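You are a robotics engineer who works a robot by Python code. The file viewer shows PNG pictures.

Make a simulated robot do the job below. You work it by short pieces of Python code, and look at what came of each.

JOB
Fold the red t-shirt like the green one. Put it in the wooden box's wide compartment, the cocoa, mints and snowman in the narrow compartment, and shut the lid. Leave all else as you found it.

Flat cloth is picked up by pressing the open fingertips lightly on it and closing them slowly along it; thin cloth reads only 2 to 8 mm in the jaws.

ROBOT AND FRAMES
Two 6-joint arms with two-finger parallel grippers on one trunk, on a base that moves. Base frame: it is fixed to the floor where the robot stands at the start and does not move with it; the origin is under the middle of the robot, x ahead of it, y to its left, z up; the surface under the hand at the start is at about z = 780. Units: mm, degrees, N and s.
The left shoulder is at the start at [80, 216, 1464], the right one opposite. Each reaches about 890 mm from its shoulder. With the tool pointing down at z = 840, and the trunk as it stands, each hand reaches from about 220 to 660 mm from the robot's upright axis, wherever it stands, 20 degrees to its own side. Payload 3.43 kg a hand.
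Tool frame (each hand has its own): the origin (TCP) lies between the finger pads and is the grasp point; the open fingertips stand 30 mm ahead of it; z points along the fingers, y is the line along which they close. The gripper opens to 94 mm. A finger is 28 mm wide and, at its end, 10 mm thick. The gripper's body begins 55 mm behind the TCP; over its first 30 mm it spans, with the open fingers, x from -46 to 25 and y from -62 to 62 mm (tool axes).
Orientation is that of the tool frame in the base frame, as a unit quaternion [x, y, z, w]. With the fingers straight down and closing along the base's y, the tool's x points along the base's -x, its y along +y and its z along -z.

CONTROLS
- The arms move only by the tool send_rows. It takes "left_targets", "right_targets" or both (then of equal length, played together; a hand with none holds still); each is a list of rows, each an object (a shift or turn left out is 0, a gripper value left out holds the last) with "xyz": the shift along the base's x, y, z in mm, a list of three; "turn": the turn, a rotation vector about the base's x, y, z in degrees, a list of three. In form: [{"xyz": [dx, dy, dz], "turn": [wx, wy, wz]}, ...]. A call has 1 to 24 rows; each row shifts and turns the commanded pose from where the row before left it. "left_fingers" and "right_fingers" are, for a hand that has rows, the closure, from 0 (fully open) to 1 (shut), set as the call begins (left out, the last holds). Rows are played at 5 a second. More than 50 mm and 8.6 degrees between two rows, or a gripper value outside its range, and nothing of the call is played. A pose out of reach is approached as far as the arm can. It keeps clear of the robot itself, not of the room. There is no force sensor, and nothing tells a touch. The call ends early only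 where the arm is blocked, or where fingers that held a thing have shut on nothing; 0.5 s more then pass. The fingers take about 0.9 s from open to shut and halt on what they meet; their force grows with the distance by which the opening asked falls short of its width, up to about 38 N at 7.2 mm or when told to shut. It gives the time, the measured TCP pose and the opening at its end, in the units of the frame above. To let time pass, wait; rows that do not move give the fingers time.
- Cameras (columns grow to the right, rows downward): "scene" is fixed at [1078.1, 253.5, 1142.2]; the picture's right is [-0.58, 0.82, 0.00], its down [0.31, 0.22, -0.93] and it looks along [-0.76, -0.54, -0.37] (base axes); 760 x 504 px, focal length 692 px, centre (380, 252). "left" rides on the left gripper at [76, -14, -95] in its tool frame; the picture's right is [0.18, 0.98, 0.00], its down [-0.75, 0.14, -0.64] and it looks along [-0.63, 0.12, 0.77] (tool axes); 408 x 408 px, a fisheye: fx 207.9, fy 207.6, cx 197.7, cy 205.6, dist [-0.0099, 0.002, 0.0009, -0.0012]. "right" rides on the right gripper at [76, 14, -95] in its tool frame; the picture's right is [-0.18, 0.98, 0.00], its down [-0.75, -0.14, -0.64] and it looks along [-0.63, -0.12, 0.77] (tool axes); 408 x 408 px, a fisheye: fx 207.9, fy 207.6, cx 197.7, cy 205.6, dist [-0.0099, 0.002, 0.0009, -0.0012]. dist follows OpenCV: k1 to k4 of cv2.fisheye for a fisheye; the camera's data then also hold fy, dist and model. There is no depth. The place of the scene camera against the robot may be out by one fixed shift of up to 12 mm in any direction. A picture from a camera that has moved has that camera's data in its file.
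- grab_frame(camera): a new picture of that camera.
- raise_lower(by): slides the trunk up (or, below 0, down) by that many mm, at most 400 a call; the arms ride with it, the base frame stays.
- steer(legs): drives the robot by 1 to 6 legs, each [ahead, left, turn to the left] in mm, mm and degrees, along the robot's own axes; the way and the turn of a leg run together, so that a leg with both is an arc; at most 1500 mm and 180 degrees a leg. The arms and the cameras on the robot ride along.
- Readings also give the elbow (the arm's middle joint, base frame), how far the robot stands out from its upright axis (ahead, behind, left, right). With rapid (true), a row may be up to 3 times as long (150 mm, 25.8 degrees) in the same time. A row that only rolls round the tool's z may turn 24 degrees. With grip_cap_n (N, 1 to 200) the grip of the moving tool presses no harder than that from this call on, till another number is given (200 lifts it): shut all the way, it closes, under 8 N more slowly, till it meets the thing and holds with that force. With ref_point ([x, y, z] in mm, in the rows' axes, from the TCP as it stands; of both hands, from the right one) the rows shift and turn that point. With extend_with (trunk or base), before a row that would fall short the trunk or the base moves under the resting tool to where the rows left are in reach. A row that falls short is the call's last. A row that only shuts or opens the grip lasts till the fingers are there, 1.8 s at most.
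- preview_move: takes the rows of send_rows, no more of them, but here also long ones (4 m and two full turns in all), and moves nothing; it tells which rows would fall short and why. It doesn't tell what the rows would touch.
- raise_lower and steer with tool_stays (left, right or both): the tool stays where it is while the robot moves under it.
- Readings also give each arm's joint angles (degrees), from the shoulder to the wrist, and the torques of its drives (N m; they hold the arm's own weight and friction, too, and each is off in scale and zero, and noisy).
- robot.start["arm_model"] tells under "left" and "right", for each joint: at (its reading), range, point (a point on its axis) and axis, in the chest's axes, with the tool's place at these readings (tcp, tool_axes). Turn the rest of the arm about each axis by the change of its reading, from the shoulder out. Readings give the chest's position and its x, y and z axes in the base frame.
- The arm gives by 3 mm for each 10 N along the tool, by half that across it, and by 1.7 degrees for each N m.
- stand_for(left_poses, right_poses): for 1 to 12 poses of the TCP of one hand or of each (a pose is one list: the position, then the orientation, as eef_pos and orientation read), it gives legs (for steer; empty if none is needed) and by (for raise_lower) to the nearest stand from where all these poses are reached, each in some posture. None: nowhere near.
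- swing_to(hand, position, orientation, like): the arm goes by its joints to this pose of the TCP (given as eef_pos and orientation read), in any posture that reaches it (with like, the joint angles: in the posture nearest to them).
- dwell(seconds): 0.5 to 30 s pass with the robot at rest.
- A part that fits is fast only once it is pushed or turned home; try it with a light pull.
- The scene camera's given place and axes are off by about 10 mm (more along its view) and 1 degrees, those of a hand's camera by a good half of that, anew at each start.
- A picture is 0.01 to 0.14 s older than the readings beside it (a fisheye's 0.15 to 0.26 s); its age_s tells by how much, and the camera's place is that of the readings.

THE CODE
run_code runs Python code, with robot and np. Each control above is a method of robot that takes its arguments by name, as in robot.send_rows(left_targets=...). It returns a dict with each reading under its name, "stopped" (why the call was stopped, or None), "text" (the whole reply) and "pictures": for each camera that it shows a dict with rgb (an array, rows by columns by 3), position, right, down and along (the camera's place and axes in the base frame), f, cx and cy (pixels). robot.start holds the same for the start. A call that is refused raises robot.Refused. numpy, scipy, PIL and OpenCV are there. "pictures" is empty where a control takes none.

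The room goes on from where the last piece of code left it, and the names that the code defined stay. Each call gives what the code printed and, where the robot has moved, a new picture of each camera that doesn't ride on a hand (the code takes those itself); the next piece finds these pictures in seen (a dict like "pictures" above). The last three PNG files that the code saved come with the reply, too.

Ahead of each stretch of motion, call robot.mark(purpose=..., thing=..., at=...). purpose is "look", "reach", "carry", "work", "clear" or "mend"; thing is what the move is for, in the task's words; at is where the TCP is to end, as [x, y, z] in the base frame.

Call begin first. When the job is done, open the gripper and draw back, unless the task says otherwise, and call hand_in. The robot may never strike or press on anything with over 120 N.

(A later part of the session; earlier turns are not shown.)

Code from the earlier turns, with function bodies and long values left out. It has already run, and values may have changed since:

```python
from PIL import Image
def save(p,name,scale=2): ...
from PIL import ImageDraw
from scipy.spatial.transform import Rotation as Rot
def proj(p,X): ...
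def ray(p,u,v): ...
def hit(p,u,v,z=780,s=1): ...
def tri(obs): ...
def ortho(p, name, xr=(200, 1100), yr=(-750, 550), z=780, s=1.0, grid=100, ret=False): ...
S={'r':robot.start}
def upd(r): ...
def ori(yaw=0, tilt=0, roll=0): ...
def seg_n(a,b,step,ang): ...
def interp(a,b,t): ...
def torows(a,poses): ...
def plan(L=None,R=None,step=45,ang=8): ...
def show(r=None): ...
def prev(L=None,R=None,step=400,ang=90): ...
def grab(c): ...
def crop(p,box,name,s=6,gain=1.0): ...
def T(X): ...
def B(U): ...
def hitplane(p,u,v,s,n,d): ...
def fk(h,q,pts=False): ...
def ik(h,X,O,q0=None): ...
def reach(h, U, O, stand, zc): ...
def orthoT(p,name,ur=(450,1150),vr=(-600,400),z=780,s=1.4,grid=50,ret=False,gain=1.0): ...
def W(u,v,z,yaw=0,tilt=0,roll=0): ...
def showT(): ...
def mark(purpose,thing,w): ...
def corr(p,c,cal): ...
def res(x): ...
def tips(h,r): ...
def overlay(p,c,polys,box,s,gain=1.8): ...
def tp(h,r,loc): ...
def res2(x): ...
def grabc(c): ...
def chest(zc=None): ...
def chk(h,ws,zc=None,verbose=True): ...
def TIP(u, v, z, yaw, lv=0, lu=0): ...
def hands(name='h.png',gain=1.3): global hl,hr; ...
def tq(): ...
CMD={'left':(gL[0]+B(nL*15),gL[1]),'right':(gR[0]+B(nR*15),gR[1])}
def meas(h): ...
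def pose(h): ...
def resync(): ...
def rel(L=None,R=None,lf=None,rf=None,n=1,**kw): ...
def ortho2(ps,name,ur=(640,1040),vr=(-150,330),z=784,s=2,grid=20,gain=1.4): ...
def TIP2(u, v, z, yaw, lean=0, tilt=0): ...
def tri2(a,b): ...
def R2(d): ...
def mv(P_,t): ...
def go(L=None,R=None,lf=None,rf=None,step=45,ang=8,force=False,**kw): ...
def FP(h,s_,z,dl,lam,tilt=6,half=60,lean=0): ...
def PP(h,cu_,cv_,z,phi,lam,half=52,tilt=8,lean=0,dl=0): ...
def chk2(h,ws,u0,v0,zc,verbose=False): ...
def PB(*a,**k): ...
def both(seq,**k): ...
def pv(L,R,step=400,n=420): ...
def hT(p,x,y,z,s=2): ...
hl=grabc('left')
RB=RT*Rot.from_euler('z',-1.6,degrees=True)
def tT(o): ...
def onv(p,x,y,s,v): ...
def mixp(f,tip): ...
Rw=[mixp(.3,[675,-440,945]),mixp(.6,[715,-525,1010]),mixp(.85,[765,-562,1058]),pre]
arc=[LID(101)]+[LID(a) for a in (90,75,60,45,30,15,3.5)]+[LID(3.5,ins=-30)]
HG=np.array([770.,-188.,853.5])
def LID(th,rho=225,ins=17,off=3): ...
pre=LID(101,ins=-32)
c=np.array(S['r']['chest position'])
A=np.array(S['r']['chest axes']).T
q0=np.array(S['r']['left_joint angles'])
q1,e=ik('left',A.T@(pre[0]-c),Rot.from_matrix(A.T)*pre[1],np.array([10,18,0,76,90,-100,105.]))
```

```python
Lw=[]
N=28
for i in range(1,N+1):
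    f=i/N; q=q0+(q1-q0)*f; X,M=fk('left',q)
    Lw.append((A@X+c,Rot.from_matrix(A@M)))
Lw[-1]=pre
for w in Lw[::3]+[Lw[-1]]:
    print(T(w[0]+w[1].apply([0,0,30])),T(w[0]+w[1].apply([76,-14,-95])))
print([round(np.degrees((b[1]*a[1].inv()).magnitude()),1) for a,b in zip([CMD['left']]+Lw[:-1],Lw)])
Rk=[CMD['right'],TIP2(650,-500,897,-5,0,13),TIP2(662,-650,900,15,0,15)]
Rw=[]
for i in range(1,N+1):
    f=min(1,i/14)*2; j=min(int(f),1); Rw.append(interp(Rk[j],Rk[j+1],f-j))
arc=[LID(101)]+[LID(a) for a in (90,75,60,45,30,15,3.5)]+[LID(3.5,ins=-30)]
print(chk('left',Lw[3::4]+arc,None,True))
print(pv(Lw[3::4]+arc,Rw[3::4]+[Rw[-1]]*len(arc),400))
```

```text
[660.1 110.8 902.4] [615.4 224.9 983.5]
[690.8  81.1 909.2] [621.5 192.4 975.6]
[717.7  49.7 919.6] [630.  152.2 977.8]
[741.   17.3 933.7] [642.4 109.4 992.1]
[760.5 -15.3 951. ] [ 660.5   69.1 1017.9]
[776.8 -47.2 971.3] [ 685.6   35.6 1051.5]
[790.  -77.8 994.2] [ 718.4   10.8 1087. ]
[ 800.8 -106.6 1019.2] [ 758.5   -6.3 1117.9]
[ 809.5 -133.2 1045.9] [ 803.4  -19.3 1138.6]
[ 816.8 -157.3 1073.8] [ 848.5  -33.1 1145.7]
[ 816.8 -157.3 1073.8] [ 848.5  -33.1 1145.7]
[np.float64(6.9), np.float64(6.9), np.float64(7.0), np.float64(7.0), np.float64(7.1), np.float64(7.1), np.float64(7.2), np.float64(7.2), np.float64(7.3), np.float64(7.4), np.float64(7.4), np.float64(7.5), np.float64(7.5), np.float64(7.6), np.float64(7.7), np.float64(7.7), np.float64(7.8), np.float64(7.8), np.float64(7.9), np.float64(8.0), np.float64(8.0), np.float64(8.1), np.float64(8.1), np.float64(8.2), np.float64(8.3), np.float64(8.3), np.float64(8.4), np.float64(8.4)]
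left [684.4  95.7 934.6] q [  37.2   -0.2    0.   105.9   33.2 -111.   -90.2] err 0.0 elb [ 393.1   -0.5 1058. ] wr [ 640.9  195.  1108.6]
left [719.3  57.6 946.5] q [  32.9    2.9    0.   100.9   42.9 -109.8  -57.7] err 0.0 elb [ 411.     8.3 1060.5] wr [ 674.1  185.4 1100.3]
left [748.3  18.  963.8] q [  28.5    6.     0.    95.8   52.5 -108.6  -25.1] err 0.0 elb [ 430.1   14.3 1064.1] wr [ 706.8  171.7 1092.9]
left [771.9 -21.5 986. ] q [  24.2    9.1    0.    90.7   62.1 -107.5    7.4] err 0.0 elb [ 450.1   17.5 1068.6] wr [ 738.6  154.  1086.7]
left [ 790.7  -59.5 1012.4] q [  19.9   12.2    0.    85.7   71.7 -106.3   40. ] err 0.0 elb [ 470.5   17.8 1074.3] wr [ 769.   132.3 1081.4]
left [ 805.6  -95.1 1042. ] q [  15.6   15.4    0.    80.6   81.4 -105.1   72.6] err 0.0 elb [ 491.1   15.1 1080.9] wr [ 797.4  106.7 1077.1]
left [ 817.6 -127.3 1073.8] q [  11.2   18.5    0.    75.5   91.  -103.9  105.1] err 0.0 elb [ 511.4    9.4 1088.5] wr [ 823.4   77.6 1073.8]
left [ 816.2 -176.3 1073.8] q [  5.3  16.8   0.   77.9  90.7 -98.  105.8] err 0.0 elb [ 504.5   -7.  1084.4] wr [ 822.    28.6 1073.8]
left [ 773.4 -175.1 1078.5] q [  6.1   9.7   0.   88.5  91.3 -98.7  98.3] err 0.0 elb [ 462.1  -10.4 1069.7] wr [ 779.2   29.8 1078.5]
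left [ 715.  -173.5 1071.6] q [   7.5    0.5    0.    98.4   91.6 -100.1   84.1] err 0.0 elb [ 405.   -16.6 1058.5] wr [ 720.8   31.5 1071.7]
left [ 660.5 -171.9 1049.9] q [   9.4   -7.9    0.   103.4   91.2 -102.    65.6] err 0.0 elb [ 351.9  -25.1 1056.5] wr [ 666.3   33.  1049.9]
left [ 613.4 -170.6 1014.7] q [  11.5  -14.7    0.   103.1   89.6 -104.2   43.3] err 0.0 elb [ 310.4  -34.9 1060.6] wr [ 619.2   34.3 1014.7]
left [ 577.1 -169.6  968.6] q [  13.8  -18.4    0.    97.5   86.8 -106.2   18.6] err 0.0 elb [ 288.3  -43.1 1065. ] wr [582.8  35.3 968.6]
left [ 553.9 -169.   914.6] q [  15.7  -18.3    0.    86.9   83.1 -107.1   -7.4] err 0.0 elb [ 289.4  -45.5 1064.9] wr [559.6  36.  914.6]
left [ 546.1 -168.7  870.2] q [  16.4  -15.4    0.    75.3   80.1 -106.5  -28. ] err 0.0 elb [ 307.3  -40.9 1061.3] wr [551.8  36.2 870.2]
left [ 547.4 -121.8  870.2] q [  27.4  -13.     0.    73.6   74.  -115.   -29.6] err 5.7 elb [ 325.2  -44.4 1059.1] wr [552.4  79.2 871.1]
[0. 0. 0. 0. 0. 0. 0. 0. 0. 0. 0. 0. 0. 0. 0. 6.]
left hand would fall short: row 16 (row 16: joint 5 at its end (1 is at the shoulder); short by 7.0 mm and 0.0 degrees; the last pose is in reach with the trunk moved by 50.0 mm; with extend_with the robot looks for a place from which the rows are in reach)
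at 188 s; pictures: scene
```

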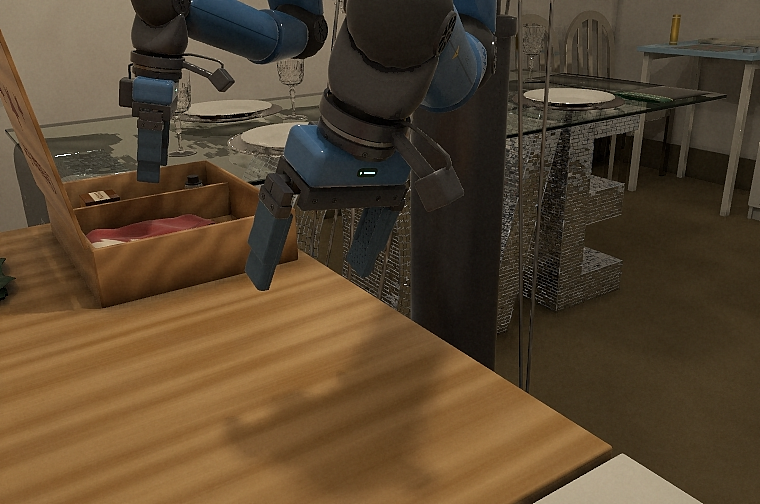

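```python
fs=np.linspace(0,1,401); Ps=[]
for f in fs:
    X,M=fk('left',q0+(q1-q0)*f); Ps.append((A@X+c,Rot.from_matrix(A@M)))
Lw=[]; last=CMD['left']
for k in range(1,len(Ps)):
    if np.degrees((Ps[k][1]*last[1].inv()).magnitude())>8.5:
        Lw.append(Ps[k-1]); last=Ps[k-1]
        if len(Lw)==24: break
print(len(Lw),fs[k],T(Lw[-1][0]))
Rw=Rw[:24]
t=plan(Lw,Rw,45,8.55); print(len(t['left_targets'])); tx=robot.preview_move(**t)['text']; print(tx); assert tx.startswith('every')
mark('reach','lid',LID(101))
r=go(L=Lw,R=Rw,lf=0.66,rf=0,step=45,ang=8.55)
showT(); hands('h.png')
```

```text
24 0.935 [ 812.2 -112.5 1058.6]
24
every row is in reach
t 193.1 stopped None trunk [-752.0, 88.0]
left [ 812.6 -112.7 1058.5] ytr [ 50.8 -83.9 -39.5] w 30.9 q [  13.3   16.8    0.    78.3   86.4 -104.3   90.2] elb [ 501.4   12.4 1084. ]
right [ 654.9 -652.7  929. ] ytr [14.9 14.9  0.3] w 93.8 q [  44.    -5.6    0.   115.1   13.  -101.3  -54.3] elb [ 375.3 -455.4 1056. ]
at 193 s; pictures: scene, h.png
```

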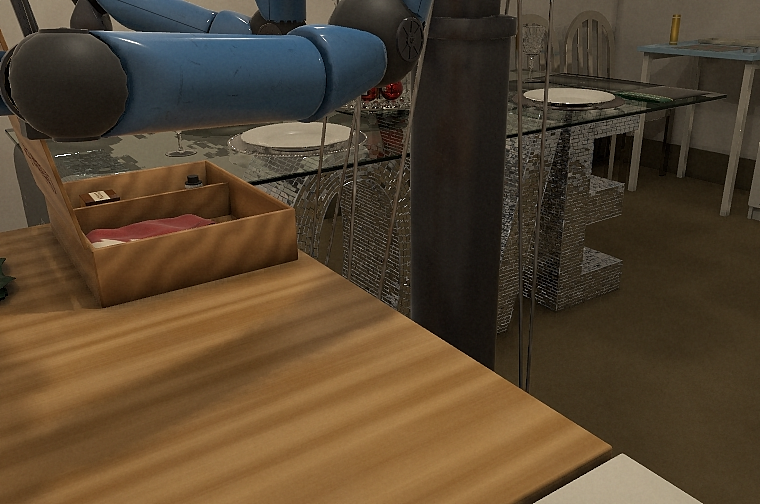

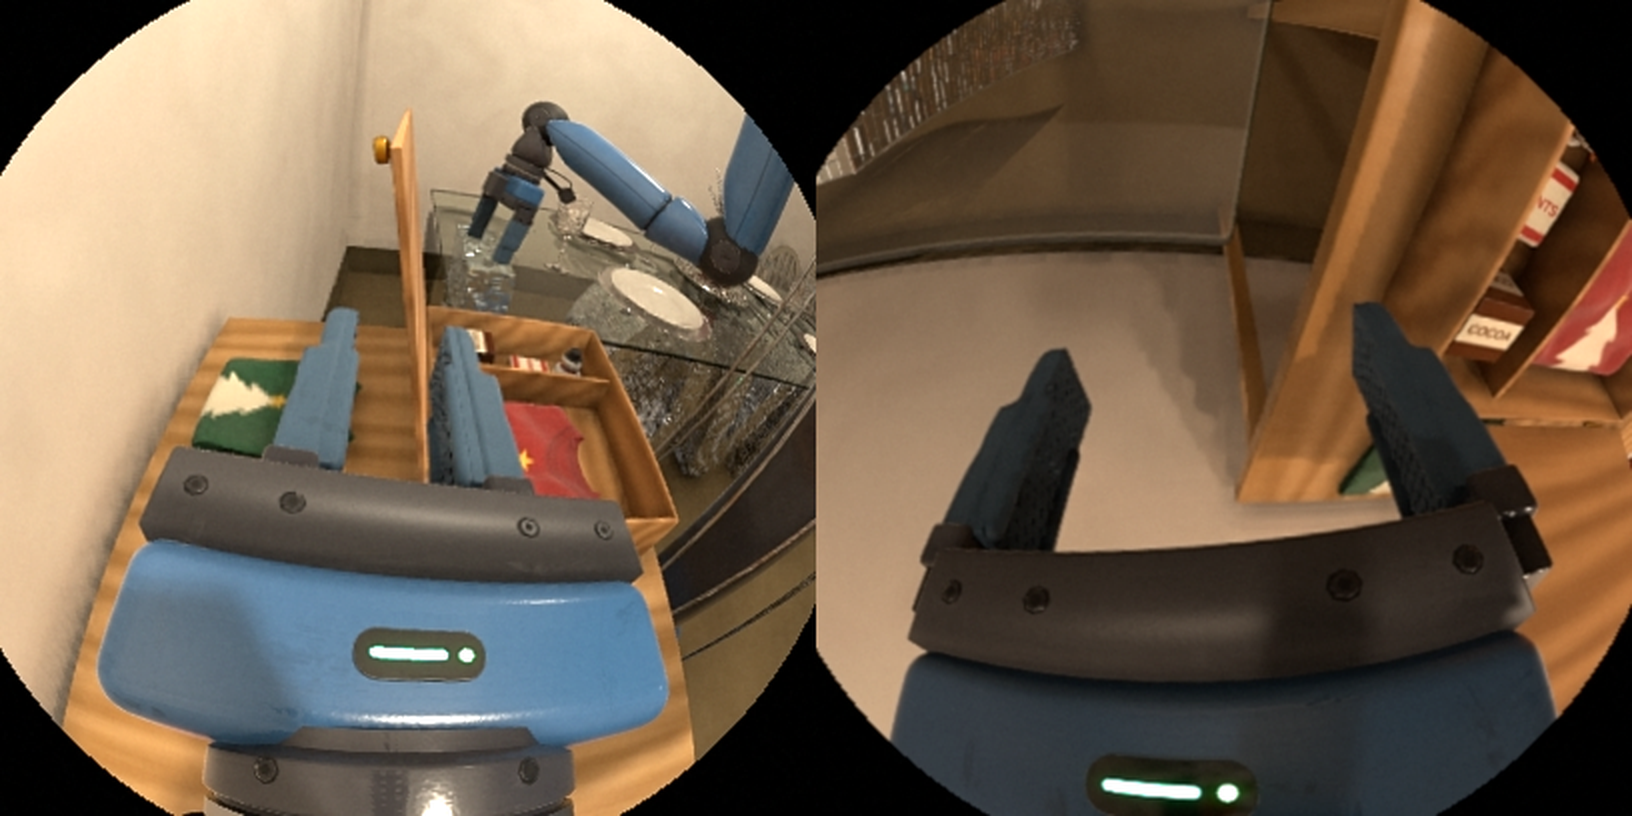

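```python
crop(hl,(170,40,250,250),'a.png',6,1.0)
# overlay the modelled lid outline
im=Image.fromarray(hl['rgb']).resize((1632,1632),Image.LANCZOS); D=ImageDraw.Draw(im)
def lidpt(th,rho,off,dv):
    t=np.radians(th); return B(HG)+RB.apply(np.array([-np.cos(t),0,np.sin(t)])*rho+np.array([np.sin(t),0,np.cos(t)])*off+np.array([0,-dv,0]))
for off in (0,6):
    P_=np.array([lidpt(101,r_,off,0) for r_ in np.linspace(0,262,12)]+[lidpt(101,262,off,d) for d in np.linspace(0,336,12)])
    uv=(proj(hl,P_)+.5)*4-.5
    for x,y in uv: D.ellipse([x-2,y-2,x+2,y+2],fill=(0,0,255))
im.crop((680,160,1000,1000)).resize((480,1260)).save('b.png')
print(T(hl['position']))
for x,y in ((393,149),(407,150),(410,108),(404,112),(417,330),(427,330)): print(x,y,onv(hl,x,y,2,-189 if y>120 else -524))
```

```text
[ 822.   -15.7 1147.7]
393 149 [ 823.5 -189.  1123. ]
407 150 [ 818.  -189.  1123.3]
410 108 [ 813.5 -524.  1128.5]
404 112 [ 819.6 -524.  1122.6]
417 330 [ 801.5 -189.  1036.5]
427 330 [ 796.6 -189.  1037.2]
at 193 s; pictures: a.png, b.png
```

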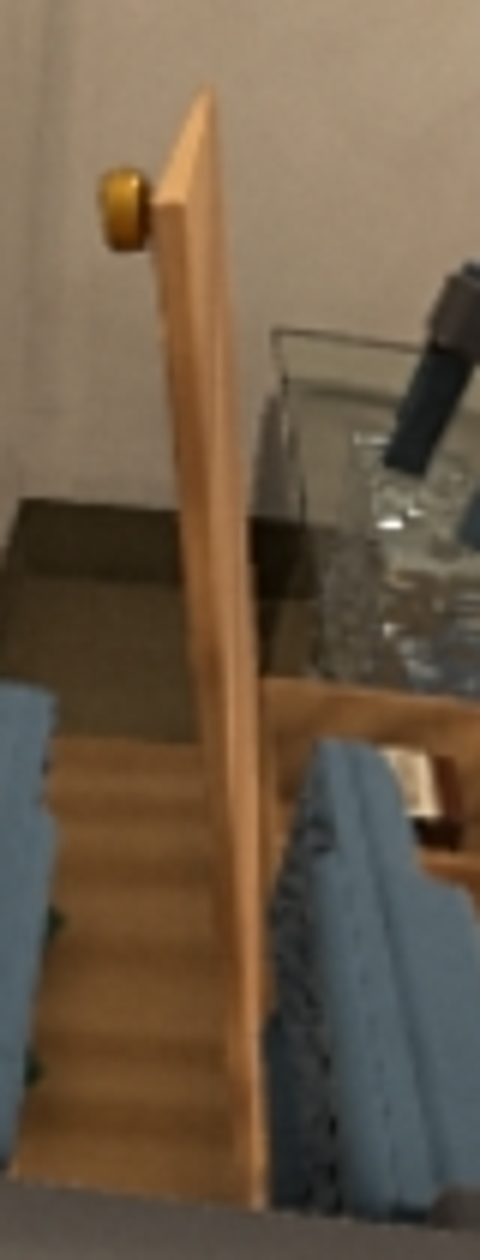

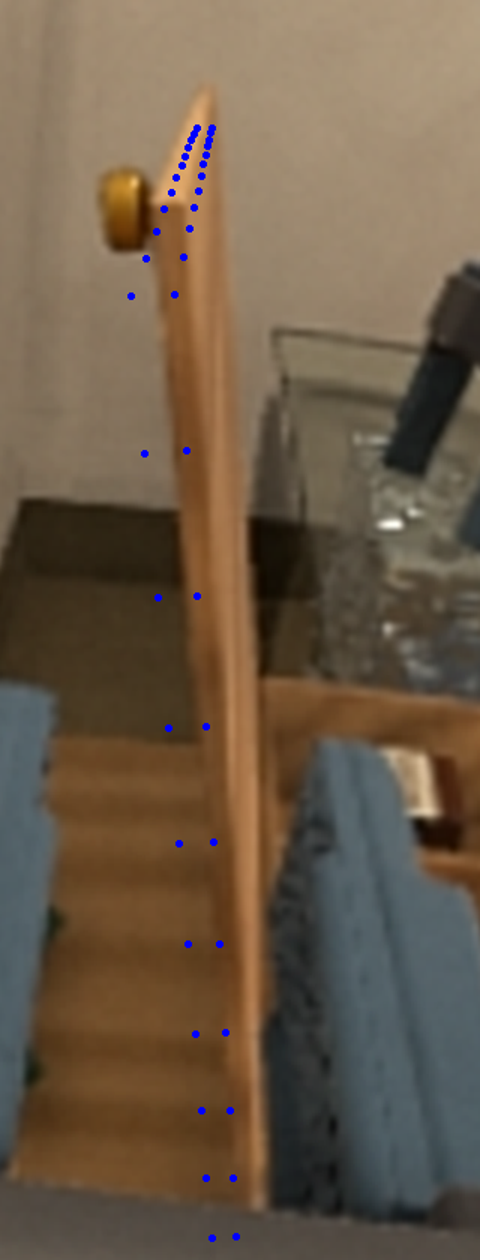

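```python
HG=np.array([768.,-188.,853.5])
ins_=[LID(100.4,240,ins=-14),LID(100.4,243,ins=17)]
arc=[LID(a,243) for a in (90,75,60,45,30,15,3.3)]+[LID(3,277),LID(0.3,277),LID(0.3,277,ins=-8)]
print(chk('left',ins_+arc,None,True)); print(pv(ins_+arc,None,400))
t=pv(ins_,None,25); print(t); assert t.startswith('every')
r=go(L=ins_,step=20)
showT(); hands('h.png',1.0)
```

```text
left [ 815.5 -145.3 1089. ] q [   9.1   17.4    0.    79.9   91.5 -101.8  107.8] err 0.0 elb [ 506.7    2.7 1085.7] wr [ 821.3   59.6 1089. ]
left [ 815.2 -176.3 1092. ] q [  5.3  16.6   0.   81.6  91.2 -98.  108.6] err 0.0 elb [ 503.4   -7.2 1083.7] wr [ 820.9   28.6 1092. ]
left [ 771.4 -175.1 1096.5] q [  6.2   9.5   0.   92.   91.8 -98.7 101.7] err 0.0 elb [ 461.2  -10.6 1069.2] wr [ 777.1   29.8 1096.5]
left [ 708.4 -173.3 1089. ] q [   7.8   -0.4    0.   102.6   92.3 -100.2   87.4] err 0.0 elb [ 399.8  -17.5 1057.9] wr [ 714.1   31.6 1089. ]
left [ 649.5 -171.7 1065.4] q [   9.8   -9.7    0.   107.8   91.8 -102.4   68.3] err 0.0 elb [ 341.5  -27.5 1057.1] wr [ 655.2   33.2 1065.5]
left [ 598.7 -170.3 1027.4] q [  12.4  -17.2    0.   107.4   90.1 -105.1   45.2] err 0.0 elb [ 295.6  -39.6 1063.4] wr [ 604.4   34.7 1027.4]
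left [ 559.5 -169.2  977.6] q [  15.2  -21.4    0.   101.3   86.8 -107.7   19.4] err 0.0 elb [ 271.5  -50.4 1069.7] wr [565.2  35.8 977.6]
left [ 534.5 -168.5  919.3] q [  17.6  -21.4    0.    90.    82.3 -108.9   -7.7] err 0.0 elb [ 273.   -54.2 1069.6] wr [540.2  36.5 919.2]
left [ 526.  -168.2  870.5] q [  18.6  -18.1    0.    77.4   78.7 -108.2  -29.3] err 0.0 elb [ 292.6  -48.9 1064.6] wr [531.7  36.7 870.4]
left [ 492.  -167.3  871. ] q [  23.5  -22.4    0.    80.2   75.3 -111.9  -32. ] err 0.0 elb [ 271.2  -66.  1071.3] wr [497.7  37.7 870.9]
left [ 491.5 -167.3  858. ] q [  23.6  -21.     0.    76.3   74.3 -111.3  -37.3] err 0.0 elb [ 279.   -62.6 1068.9] wr [497.2  37.7 857.9]
left [ 492.2 -142.3  858. ] q [  29.3  -19.8    0.    76.    70.5 -115.   -38.2] err 9.1 elb [ 289.5  -67.4 1067.1] wr [499.2  55.6 859.3]
[0. 0. 0. 0. 0. 0. 0. 0. 0. 0. 0. 9.]
left hand would fall short: row 12 (row 12: the arm would meet the robot's body; short by 18.0 mm and 0.0 degrees; the last pose is in reach with the trunk moved by 50.0 mm; with extend_with the robot looks for a place from which the rows are in reach)
every row is in reach
t 194.7 stopped None trunk [-752.0, 88.0]
left [ 815.  -176.4 1092.1] ytr [178.9 -79.5  90.2] w 30.9 q [  5.3  16.4   0.   81.8  91.1 -97.8 108.8] elb [ 502.5   -7.5 1083. ]
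right [ 654.6 -652.5  929.3] ytr [14.9 15.   0.2] w 93.8 q [  44.    -5.6    0.   115.1   13.  -101.3  -54.3] elb [ 375.3 -455.4 1056. ]
at 195 s; pictures: scene, h.png
```

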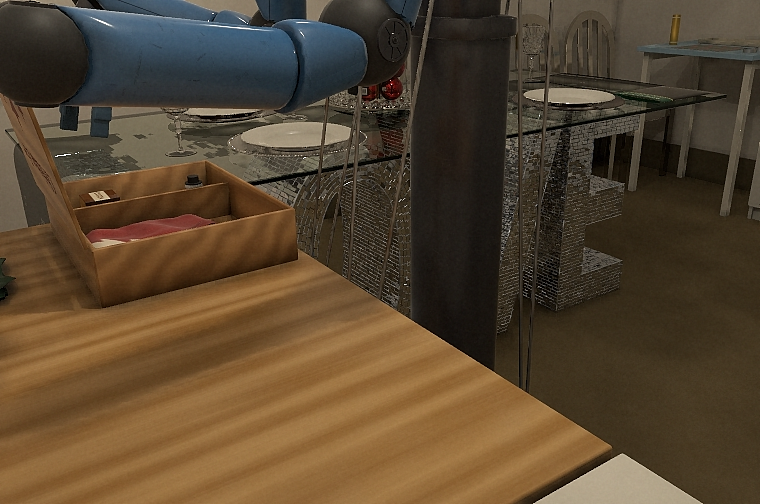

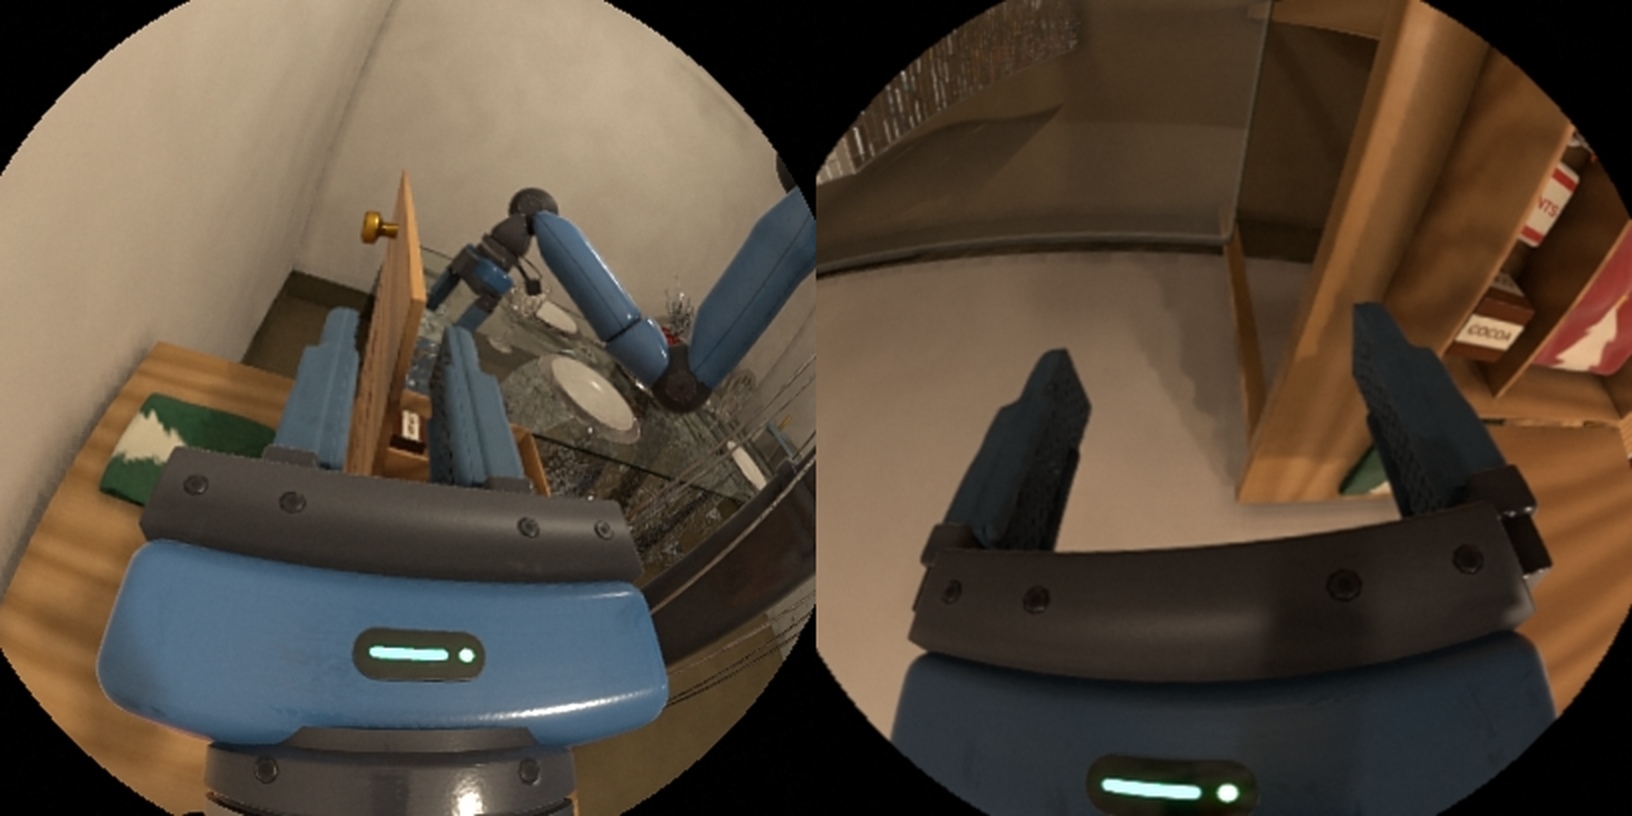

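```python
mark('work','lid',LID(0.5,277))
r=go(L=[LID(a,243) for a in (99,97,93.5,89,84,79,74,69,64)],lf=0.83,step=30)
showT(); hands('h.png',1.0)
```

```text
t 197.0 stopped None trunk [-752.0, 88.0]
left [ 664.2 -172.1 1073.1] ytr [ -1.2 -64.4 -89.9] w 16.0 q [   9.3   -7.5    0.   107.2   92.  -101.5   74.2] elb [ 355.   -24.2 1056. ]
right [ 654.5 -652.7  929.2] ytr [14.9 14.9  0.3] w 93.8 q [  44.    -5.6    0.   115.1   13.  -101.3  -54.3] elb [ 375.3 -455.4 1056. ]
at 197 s; pictures: scene, h.png
```

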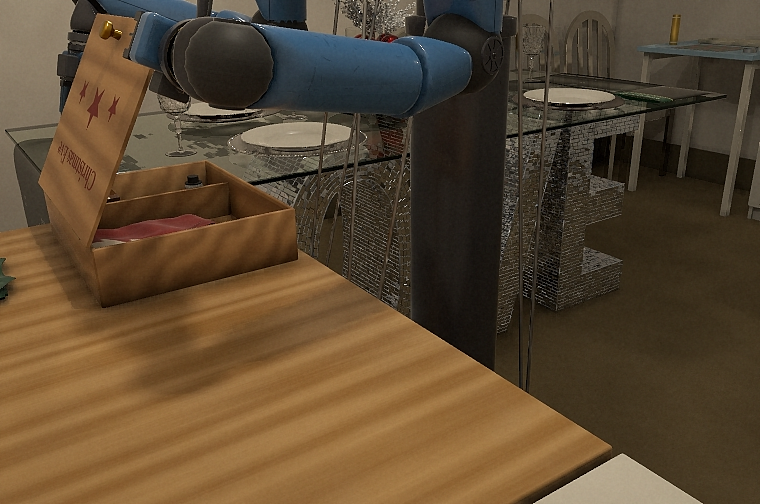

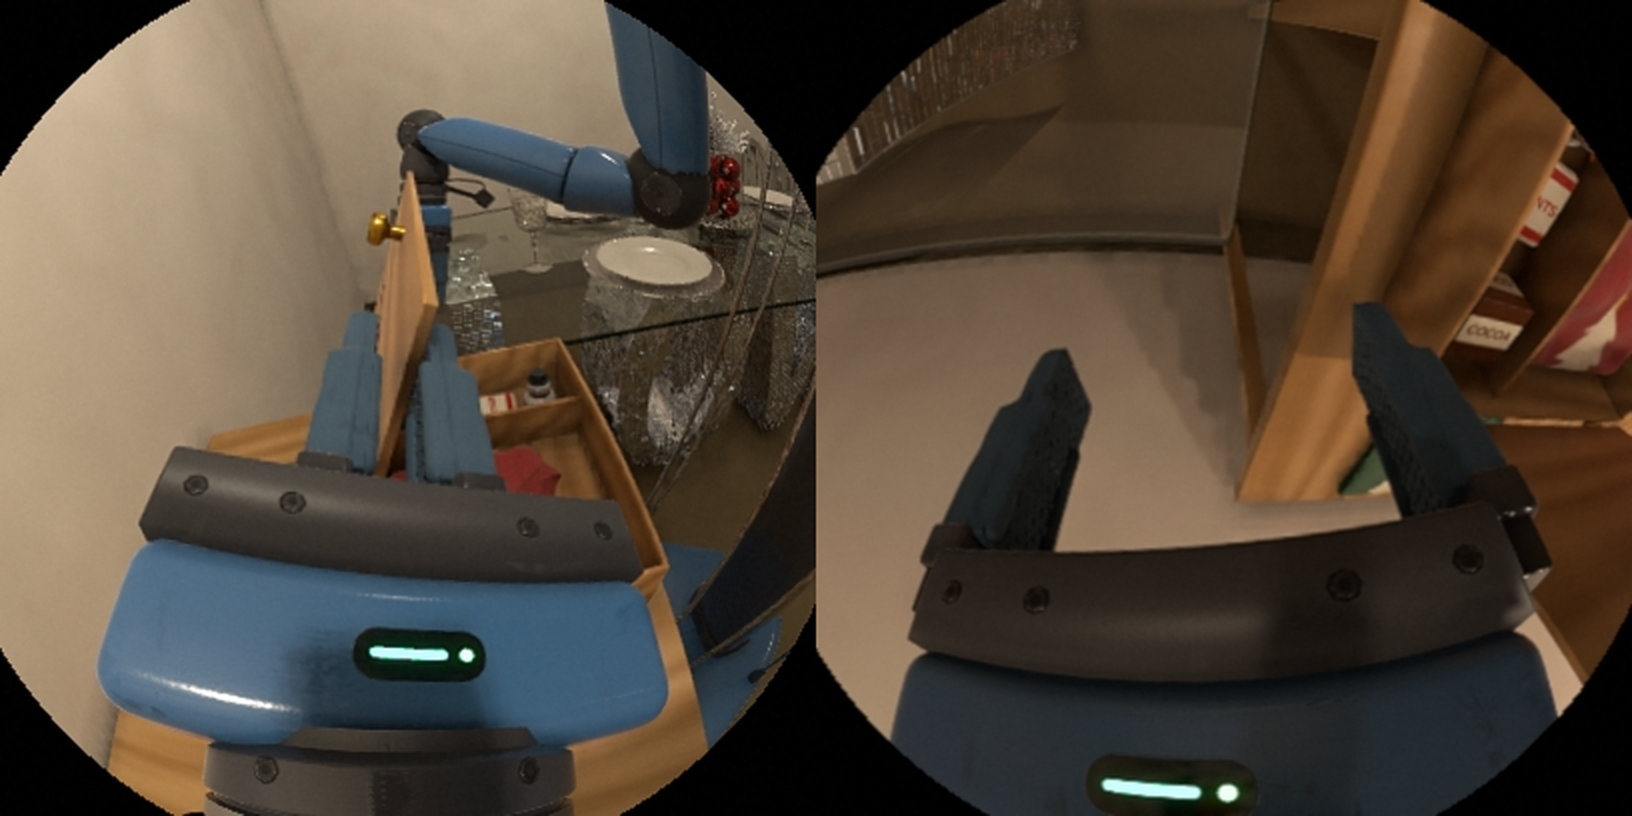

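```python
Lw=[LID(a,rr_) for a,rr_ in ((59,243),(53,244),(47,245),(41,246),(35,247),(29,249),(23,251),(17,253),(12,255),(8,256),(5.5,257),(4.3,257))]
t=pv(Lw,None,35); print(t); assert t.startswith('every')
r=go(L=Lw,step=35)
showT(); hands('h.png',1.3)
crop(hl,(150,60,300,250),'a.png',6,1.5)
ps=grabc('scene'); crop(ps,(0,100,380,340),'s.png',4,1.5)
```

```text
every row is in reach
t 199.9 stopped None trunk [-752.0, 88.0]
left [ 512.  -167.6  875.3] ytr [ -1.9  -4.6 -90.2] w 16.3 q [  20.2  -20.1    0.    79.7   77.9 -110.   -27.9] elb [ 281.4  -56.  1068. ]
right [ 654.4 -652.7  929.3] ytr [14.9 14.9  0.3] w 93.8 q [  44.    -5.6    0.   115.1   13.  -101.3  -54.3] elb [ 375.3 -455.4 1056. ]
at 200 s; pictures: scene, h.png, a.png, s.png
```

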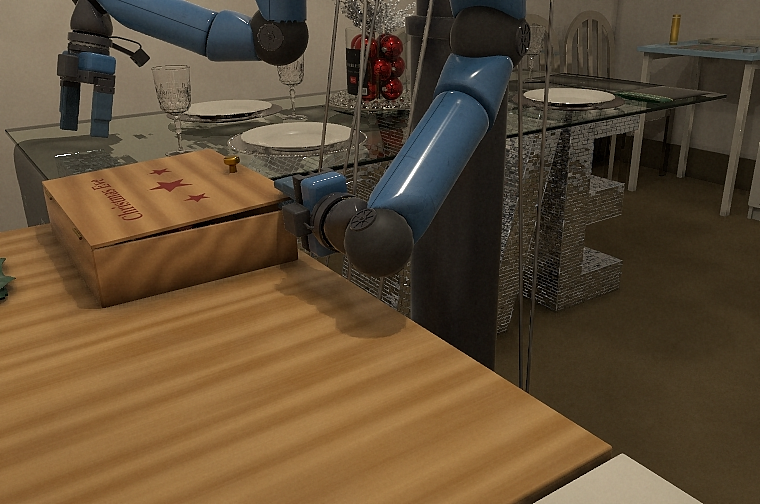

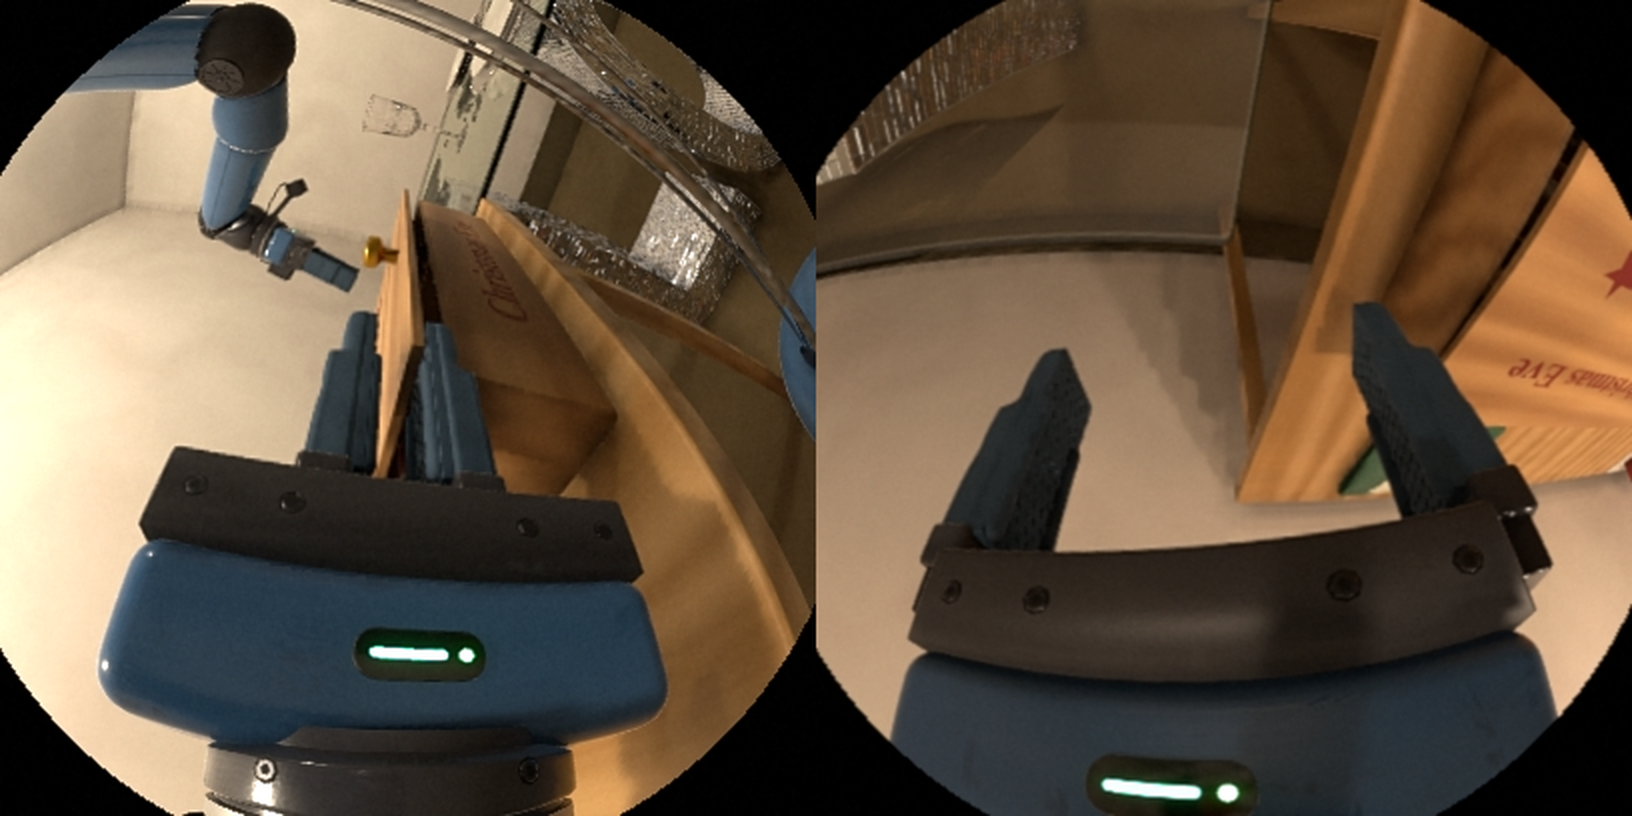

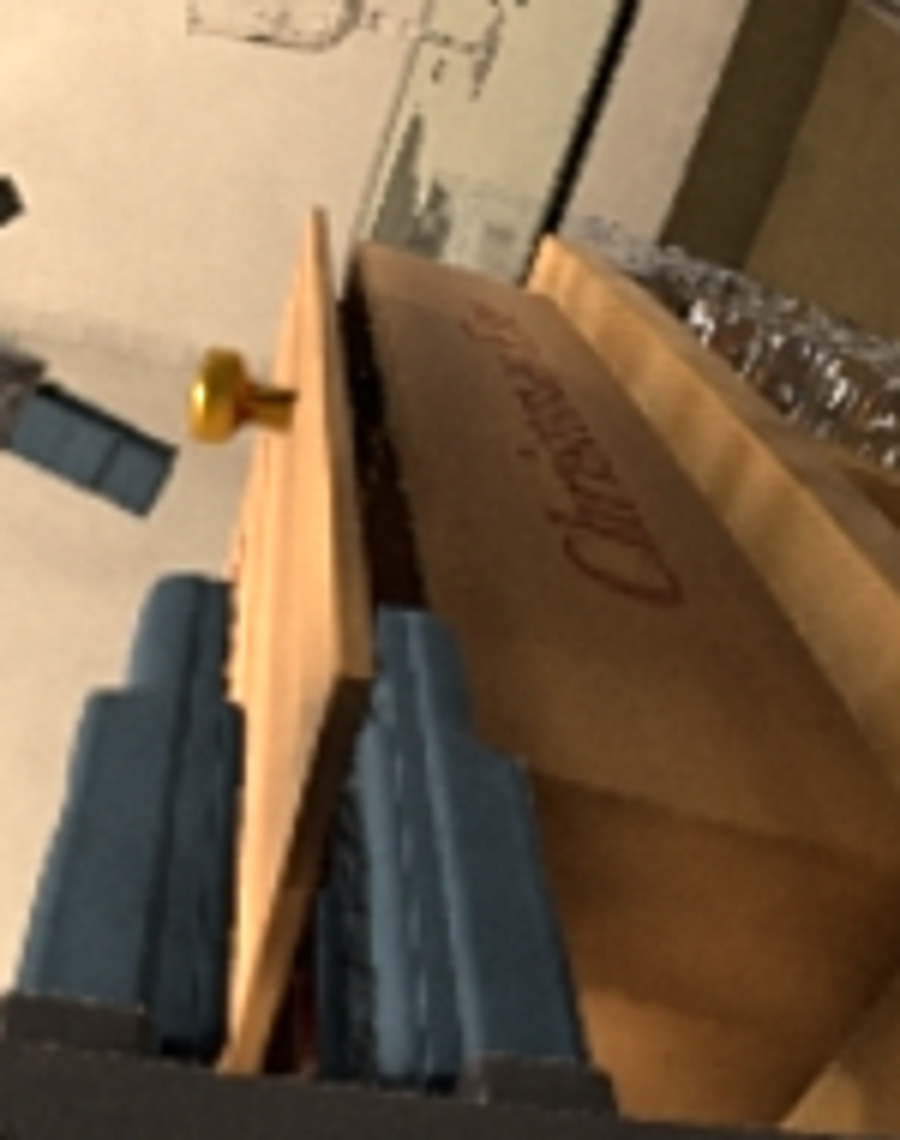

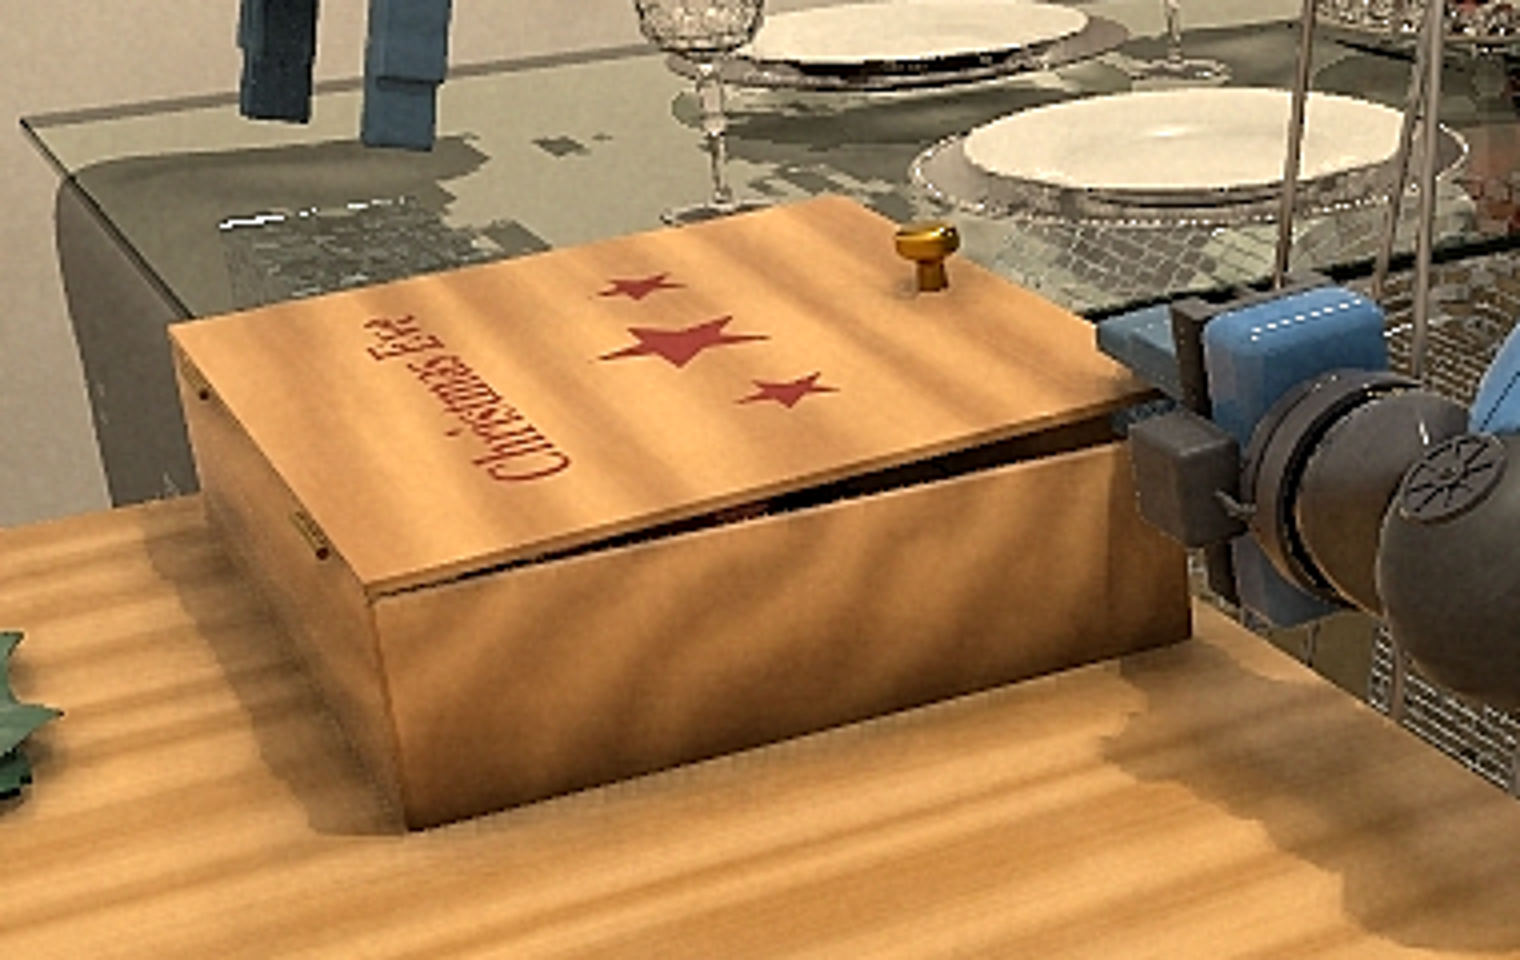

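```python
def ap(x,y,v): return onv(hl,x+150*6,y+60*6,6,v)
print('lid near corner',ap(335,678,-181),ap(370,678,-181))
print('box near edge',ap(535,770,-181),ap(700,815,-181),ap(890,870,-181))
print('lid far',ap(320,208,-517),'box far top',ap(360,243,-517),'box far bottom',ap(525,287,-517))
print('rim near',ap(425,600,-225))
print(T(hl['position']))
# finger outline in the same picture
X,O=meas('left')
for nm,p in (('low tip outer/inner x+',(14,18,30)),('x-',(-14,18,30)),('other side',(14,-18,30))):
    P_=X+O.apply(p); print(nm,T(P_),((proj(hl,P_[None])[0]+.5)*6-.5-[900,360]).round())
```

```text
lid near corner [ 499.8 -181.   874. ] [ 498.8 -181.   870.3]
box near edge [ 505.1 -181.   848.2] [ 505.3 -181.   825.8] [ 505.8 -181.   795.2]
lid far [ 488.7 -517.   869.8] box far top [ 497.4 -517.   852.6] box far bottom [ 495.3 -517.   790.6]
rim near [ 506.5 -225.   856.8]
[437.9 -61.1 896.6]
low tip outer/inner x+ [ 495.7 -197.2  858.6] [462. 616.]
x- [ 523.6 -198.1  856.4] [407. 798.]
other side [ 498.5 -197.1  894.5] [167. 565.]
at 200 s; pictures: none, as the robot has not moved
```

```python
def LP(u,v,z,pitch=0,yaw=0,roll=0):
    O0=LID(0)[1]
    O=RB*Rot.from_euler('z',yaw,degrees=True)*Rot.from_euler('x',pitch,degrees=True)*Rot.from_euler('y',roll,degrees=True)*RB.inv()*O0
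    return (B([u,v,z])-O.apply([0,0,30]),O)
print(T(CMD['left'][0]+CMD['left'][1].apply([0,0,30])))
w=LP(489,-196,858,10); print('wrist',T(w[0]-w[1].apply([0,0,205])))
for pit in (0,6,12):
    A1=[LP(500,-196,875.5,pit/3,0,3),LP(489,-195,874,pit*2/3,0,1),LP(489,-195,866,pit),LP(489,-195,857,pit)]
    A2=[LP(489,-172,859,pit+8),LP(510,-150,885,pit+20),LP(560,-110,930,pit+30)]
    print(pit,chk('left',A1+A2,None,False),pv(A1+A2,None,400,300))
```

```text
[ 511.6 -197.8  875.8]
wrist [495.5  35.3 898.8]
0 [ 0.  0.  0.  0.  1.  0. 12.] left hand would fall short: row 2, 3, 5, 6, 7 (row 2: the arm would meet the robot's body; short by 6.0 mm and 1.0 degrees; the last pose is in reach with the trunk moved by 50.0 mm; with extend_with the robot looks for a place from which the rows are in reach)
6 [0. 0. 0. 0. 0. 0. 6.] left hand would fall short: row 2, 3, 4, 5, 6, 7 (row 2: the arm would meet the robot's body; short by 8.0 mm and 2.0 degrees; the last pose is in reach with the trunk moved by 50.0 mm; with extend_with the robot looks for a place from which the rows are in reach)
12 [0. 0. 0. 0. 0. 0. 0.] left hand would fall short: row 2, 3, 4, 5, 6, 7 (row 2: the arm would meet the robot's body; short by 10.0 mm and 4.0 degrees; another posture of the arm reaches the last pose; with extend_with the robot looks for a place from which the rows are in reach)
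at 200 s; pictures: scene
```

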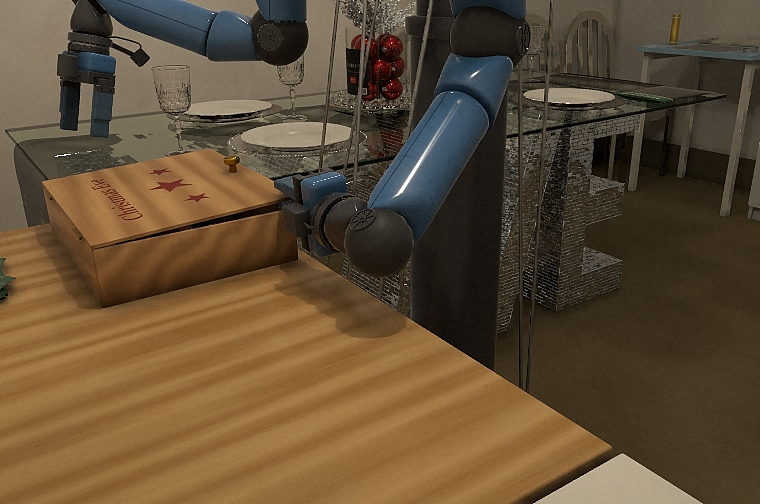

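```python
for yw in (-5,-8,-11):
  for pit in (0,5,9):
    u0=489.3+16*np.tan(np.radians(yw))
    A1=[LP(500,-196,875.5,pit/3,yw/2,3),LP(u0,-195,874,pit*2/3,yw,1),LP(u0,-195,866,pit,yw),LP(u0,-195,857,pit,yw)]
    A2=[LP(u0+2,-172,859,pit+10,yw),LP(520,-150,880,pit+20,yw/2),LP(590,-100,915,pit+32,0)]
    w=A1[-1]; print(yw,pit,T(w[0]-w[1].apply([0,0,205])),chk('left',A1+A2,None,False),pv(A1+A2,None,400,130))
```

```text
-5 0 [514.9  38.4 857. ] [0. 0. 0. 0. 2. 0. 4.] left hand would fall short: row 5, 6, 7 (row 5: the arm would meet the robot's body; short by 7.0 mm and 3.0 degrees; the last pos
-5 5 [514.8  37.6 877.5] [0. 0. 0. 0. 0. 0. 0.] left hand would fall short: row 5, 6, 7 (row 5: the arm would meet the robot's body; short by 12.0 mm and 5.0 degrees; another pos
-5 9 [514.6  35.6 893.8] [0. 0. 0. 0. 0. 0. 0.] left hand would fall short: row 5, 6, 7 (row 5: the arm would meet the robot's body; short by 14.0 mm and 6.0 degrees; another pos
-8 0 [526.2  36.7 857. ] [0. 1. 0. 0. 4. 0. 4.] left hand would fall short: row 5, 6, 7 (row 5: joint 5 at its end (1 is at the shoulder); short by 14.0 mm and 5.0 degrees; the l
-8 5 [526.1  35.8 877.5] [0. 0. 0. 0. 0. 0. 0.] left hand would fall short: row 6, 7 (row 6: the arm would meet the robot's body; short by 43.0 mm and 10.0 degrees; another postu
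-8 9 [525.8  33.9 893.8] [0. 0. 0. 0. 0. 0. 0.] left hand would fall short: row 6, 7 (row 6: the arm would meet the robot's body; short by 44.0 mm and 11.0 degrees; another postu
-11 0 [537.5  34.3 857. ] [0. 5. 3. 2. 8. 2. 4.] left hand would fall short: row 2, 3, 5, 6, 7 (row 2: joint 5 at its end (1 is at the shoulder); short by 5.0 mm and 2.0 degrees; 
-11 5 [537.3  33.5 877.5] [0. 1. 0. 0. 1. 0. 0.] left hand would fall short: row 6 (row 6: the arm would meet the robot's body; short by 12.0 mm and 3.0 degrees; another posture o
-11 9 [536.8  31.5 893.8] [0. 0. 0. 0. 0. 0. 0.] left hand would fall short: row 6 (row 6: the arm would meet the robot's body; short by 4.0 mm and 1.0 degrees; another posture of
at 200 s; pictures: scene
```

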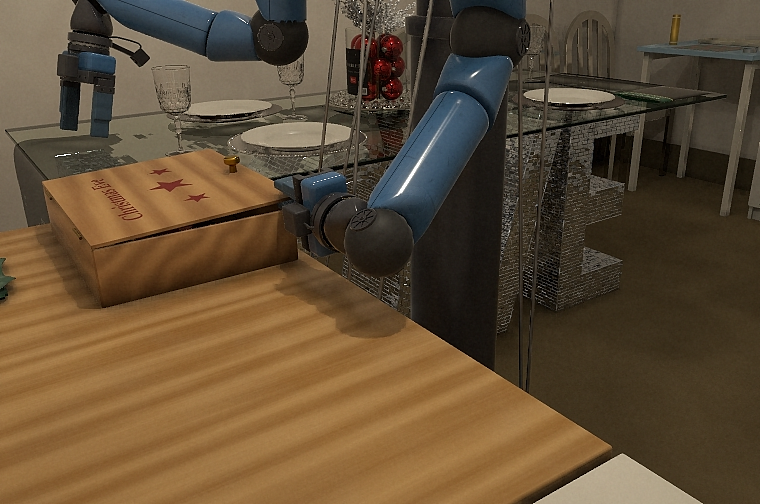

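```python
yw=-9; pit=6; u0=487.4
A1=[LP(503,-197,875.6,2,-3.5,3),LP(494,-196,875.4,4,-7,1.5),LP(u0,-195.5,875,5,yw,0.5),LP(u0,-195.5,870,pit,yw),LP(u0,-195.5,865,pit,yw),LP(u0,-195.5,860,pit,yw),LP(u0,-195.5,856.5,pit,yw)]
A2=[LP(u0+3,-170,858,pit+8,yw-1),LP(545,-150,868,pit+14,yw-1),LP(630,-105,900,pit+28,-6)]
t=pv(A1+A2,None,20,300); print(t)
t1=pv(A1,None,20,300); assert t1.startswith('every')
r=go(L=A1,step=12)
showT(); hands('h.png',1.3)
crop(hl,(150,60,300,250),'a.png',6,1.5)
ps=grabc('scene'); crop(ps,(0,100,380,340),'s.png',4,1.5)
```

```text
every row is in reach
t 201.6 stopped None trunk [-752.0, 88.0]
left [ 492.7 -166.1  859.6] ytr [-10.7  -0.3 -84.2] w 16.0 q [  17.9  -19.4    0.    80.5   69.2 -112.6  -34.5] elb [ 284.7  -50.5 1066. ]
right [ 654.6 -652.6  929.2] ytr [14.9 14.9  0.3] w 93.8 q [  44.    -5.6    0.   115.1   13.  -101.3  -54.3] elb [ 375.3 -455.4 1056. ]
at 202 s; pictures: scene, h.png, a.png, s.png
```

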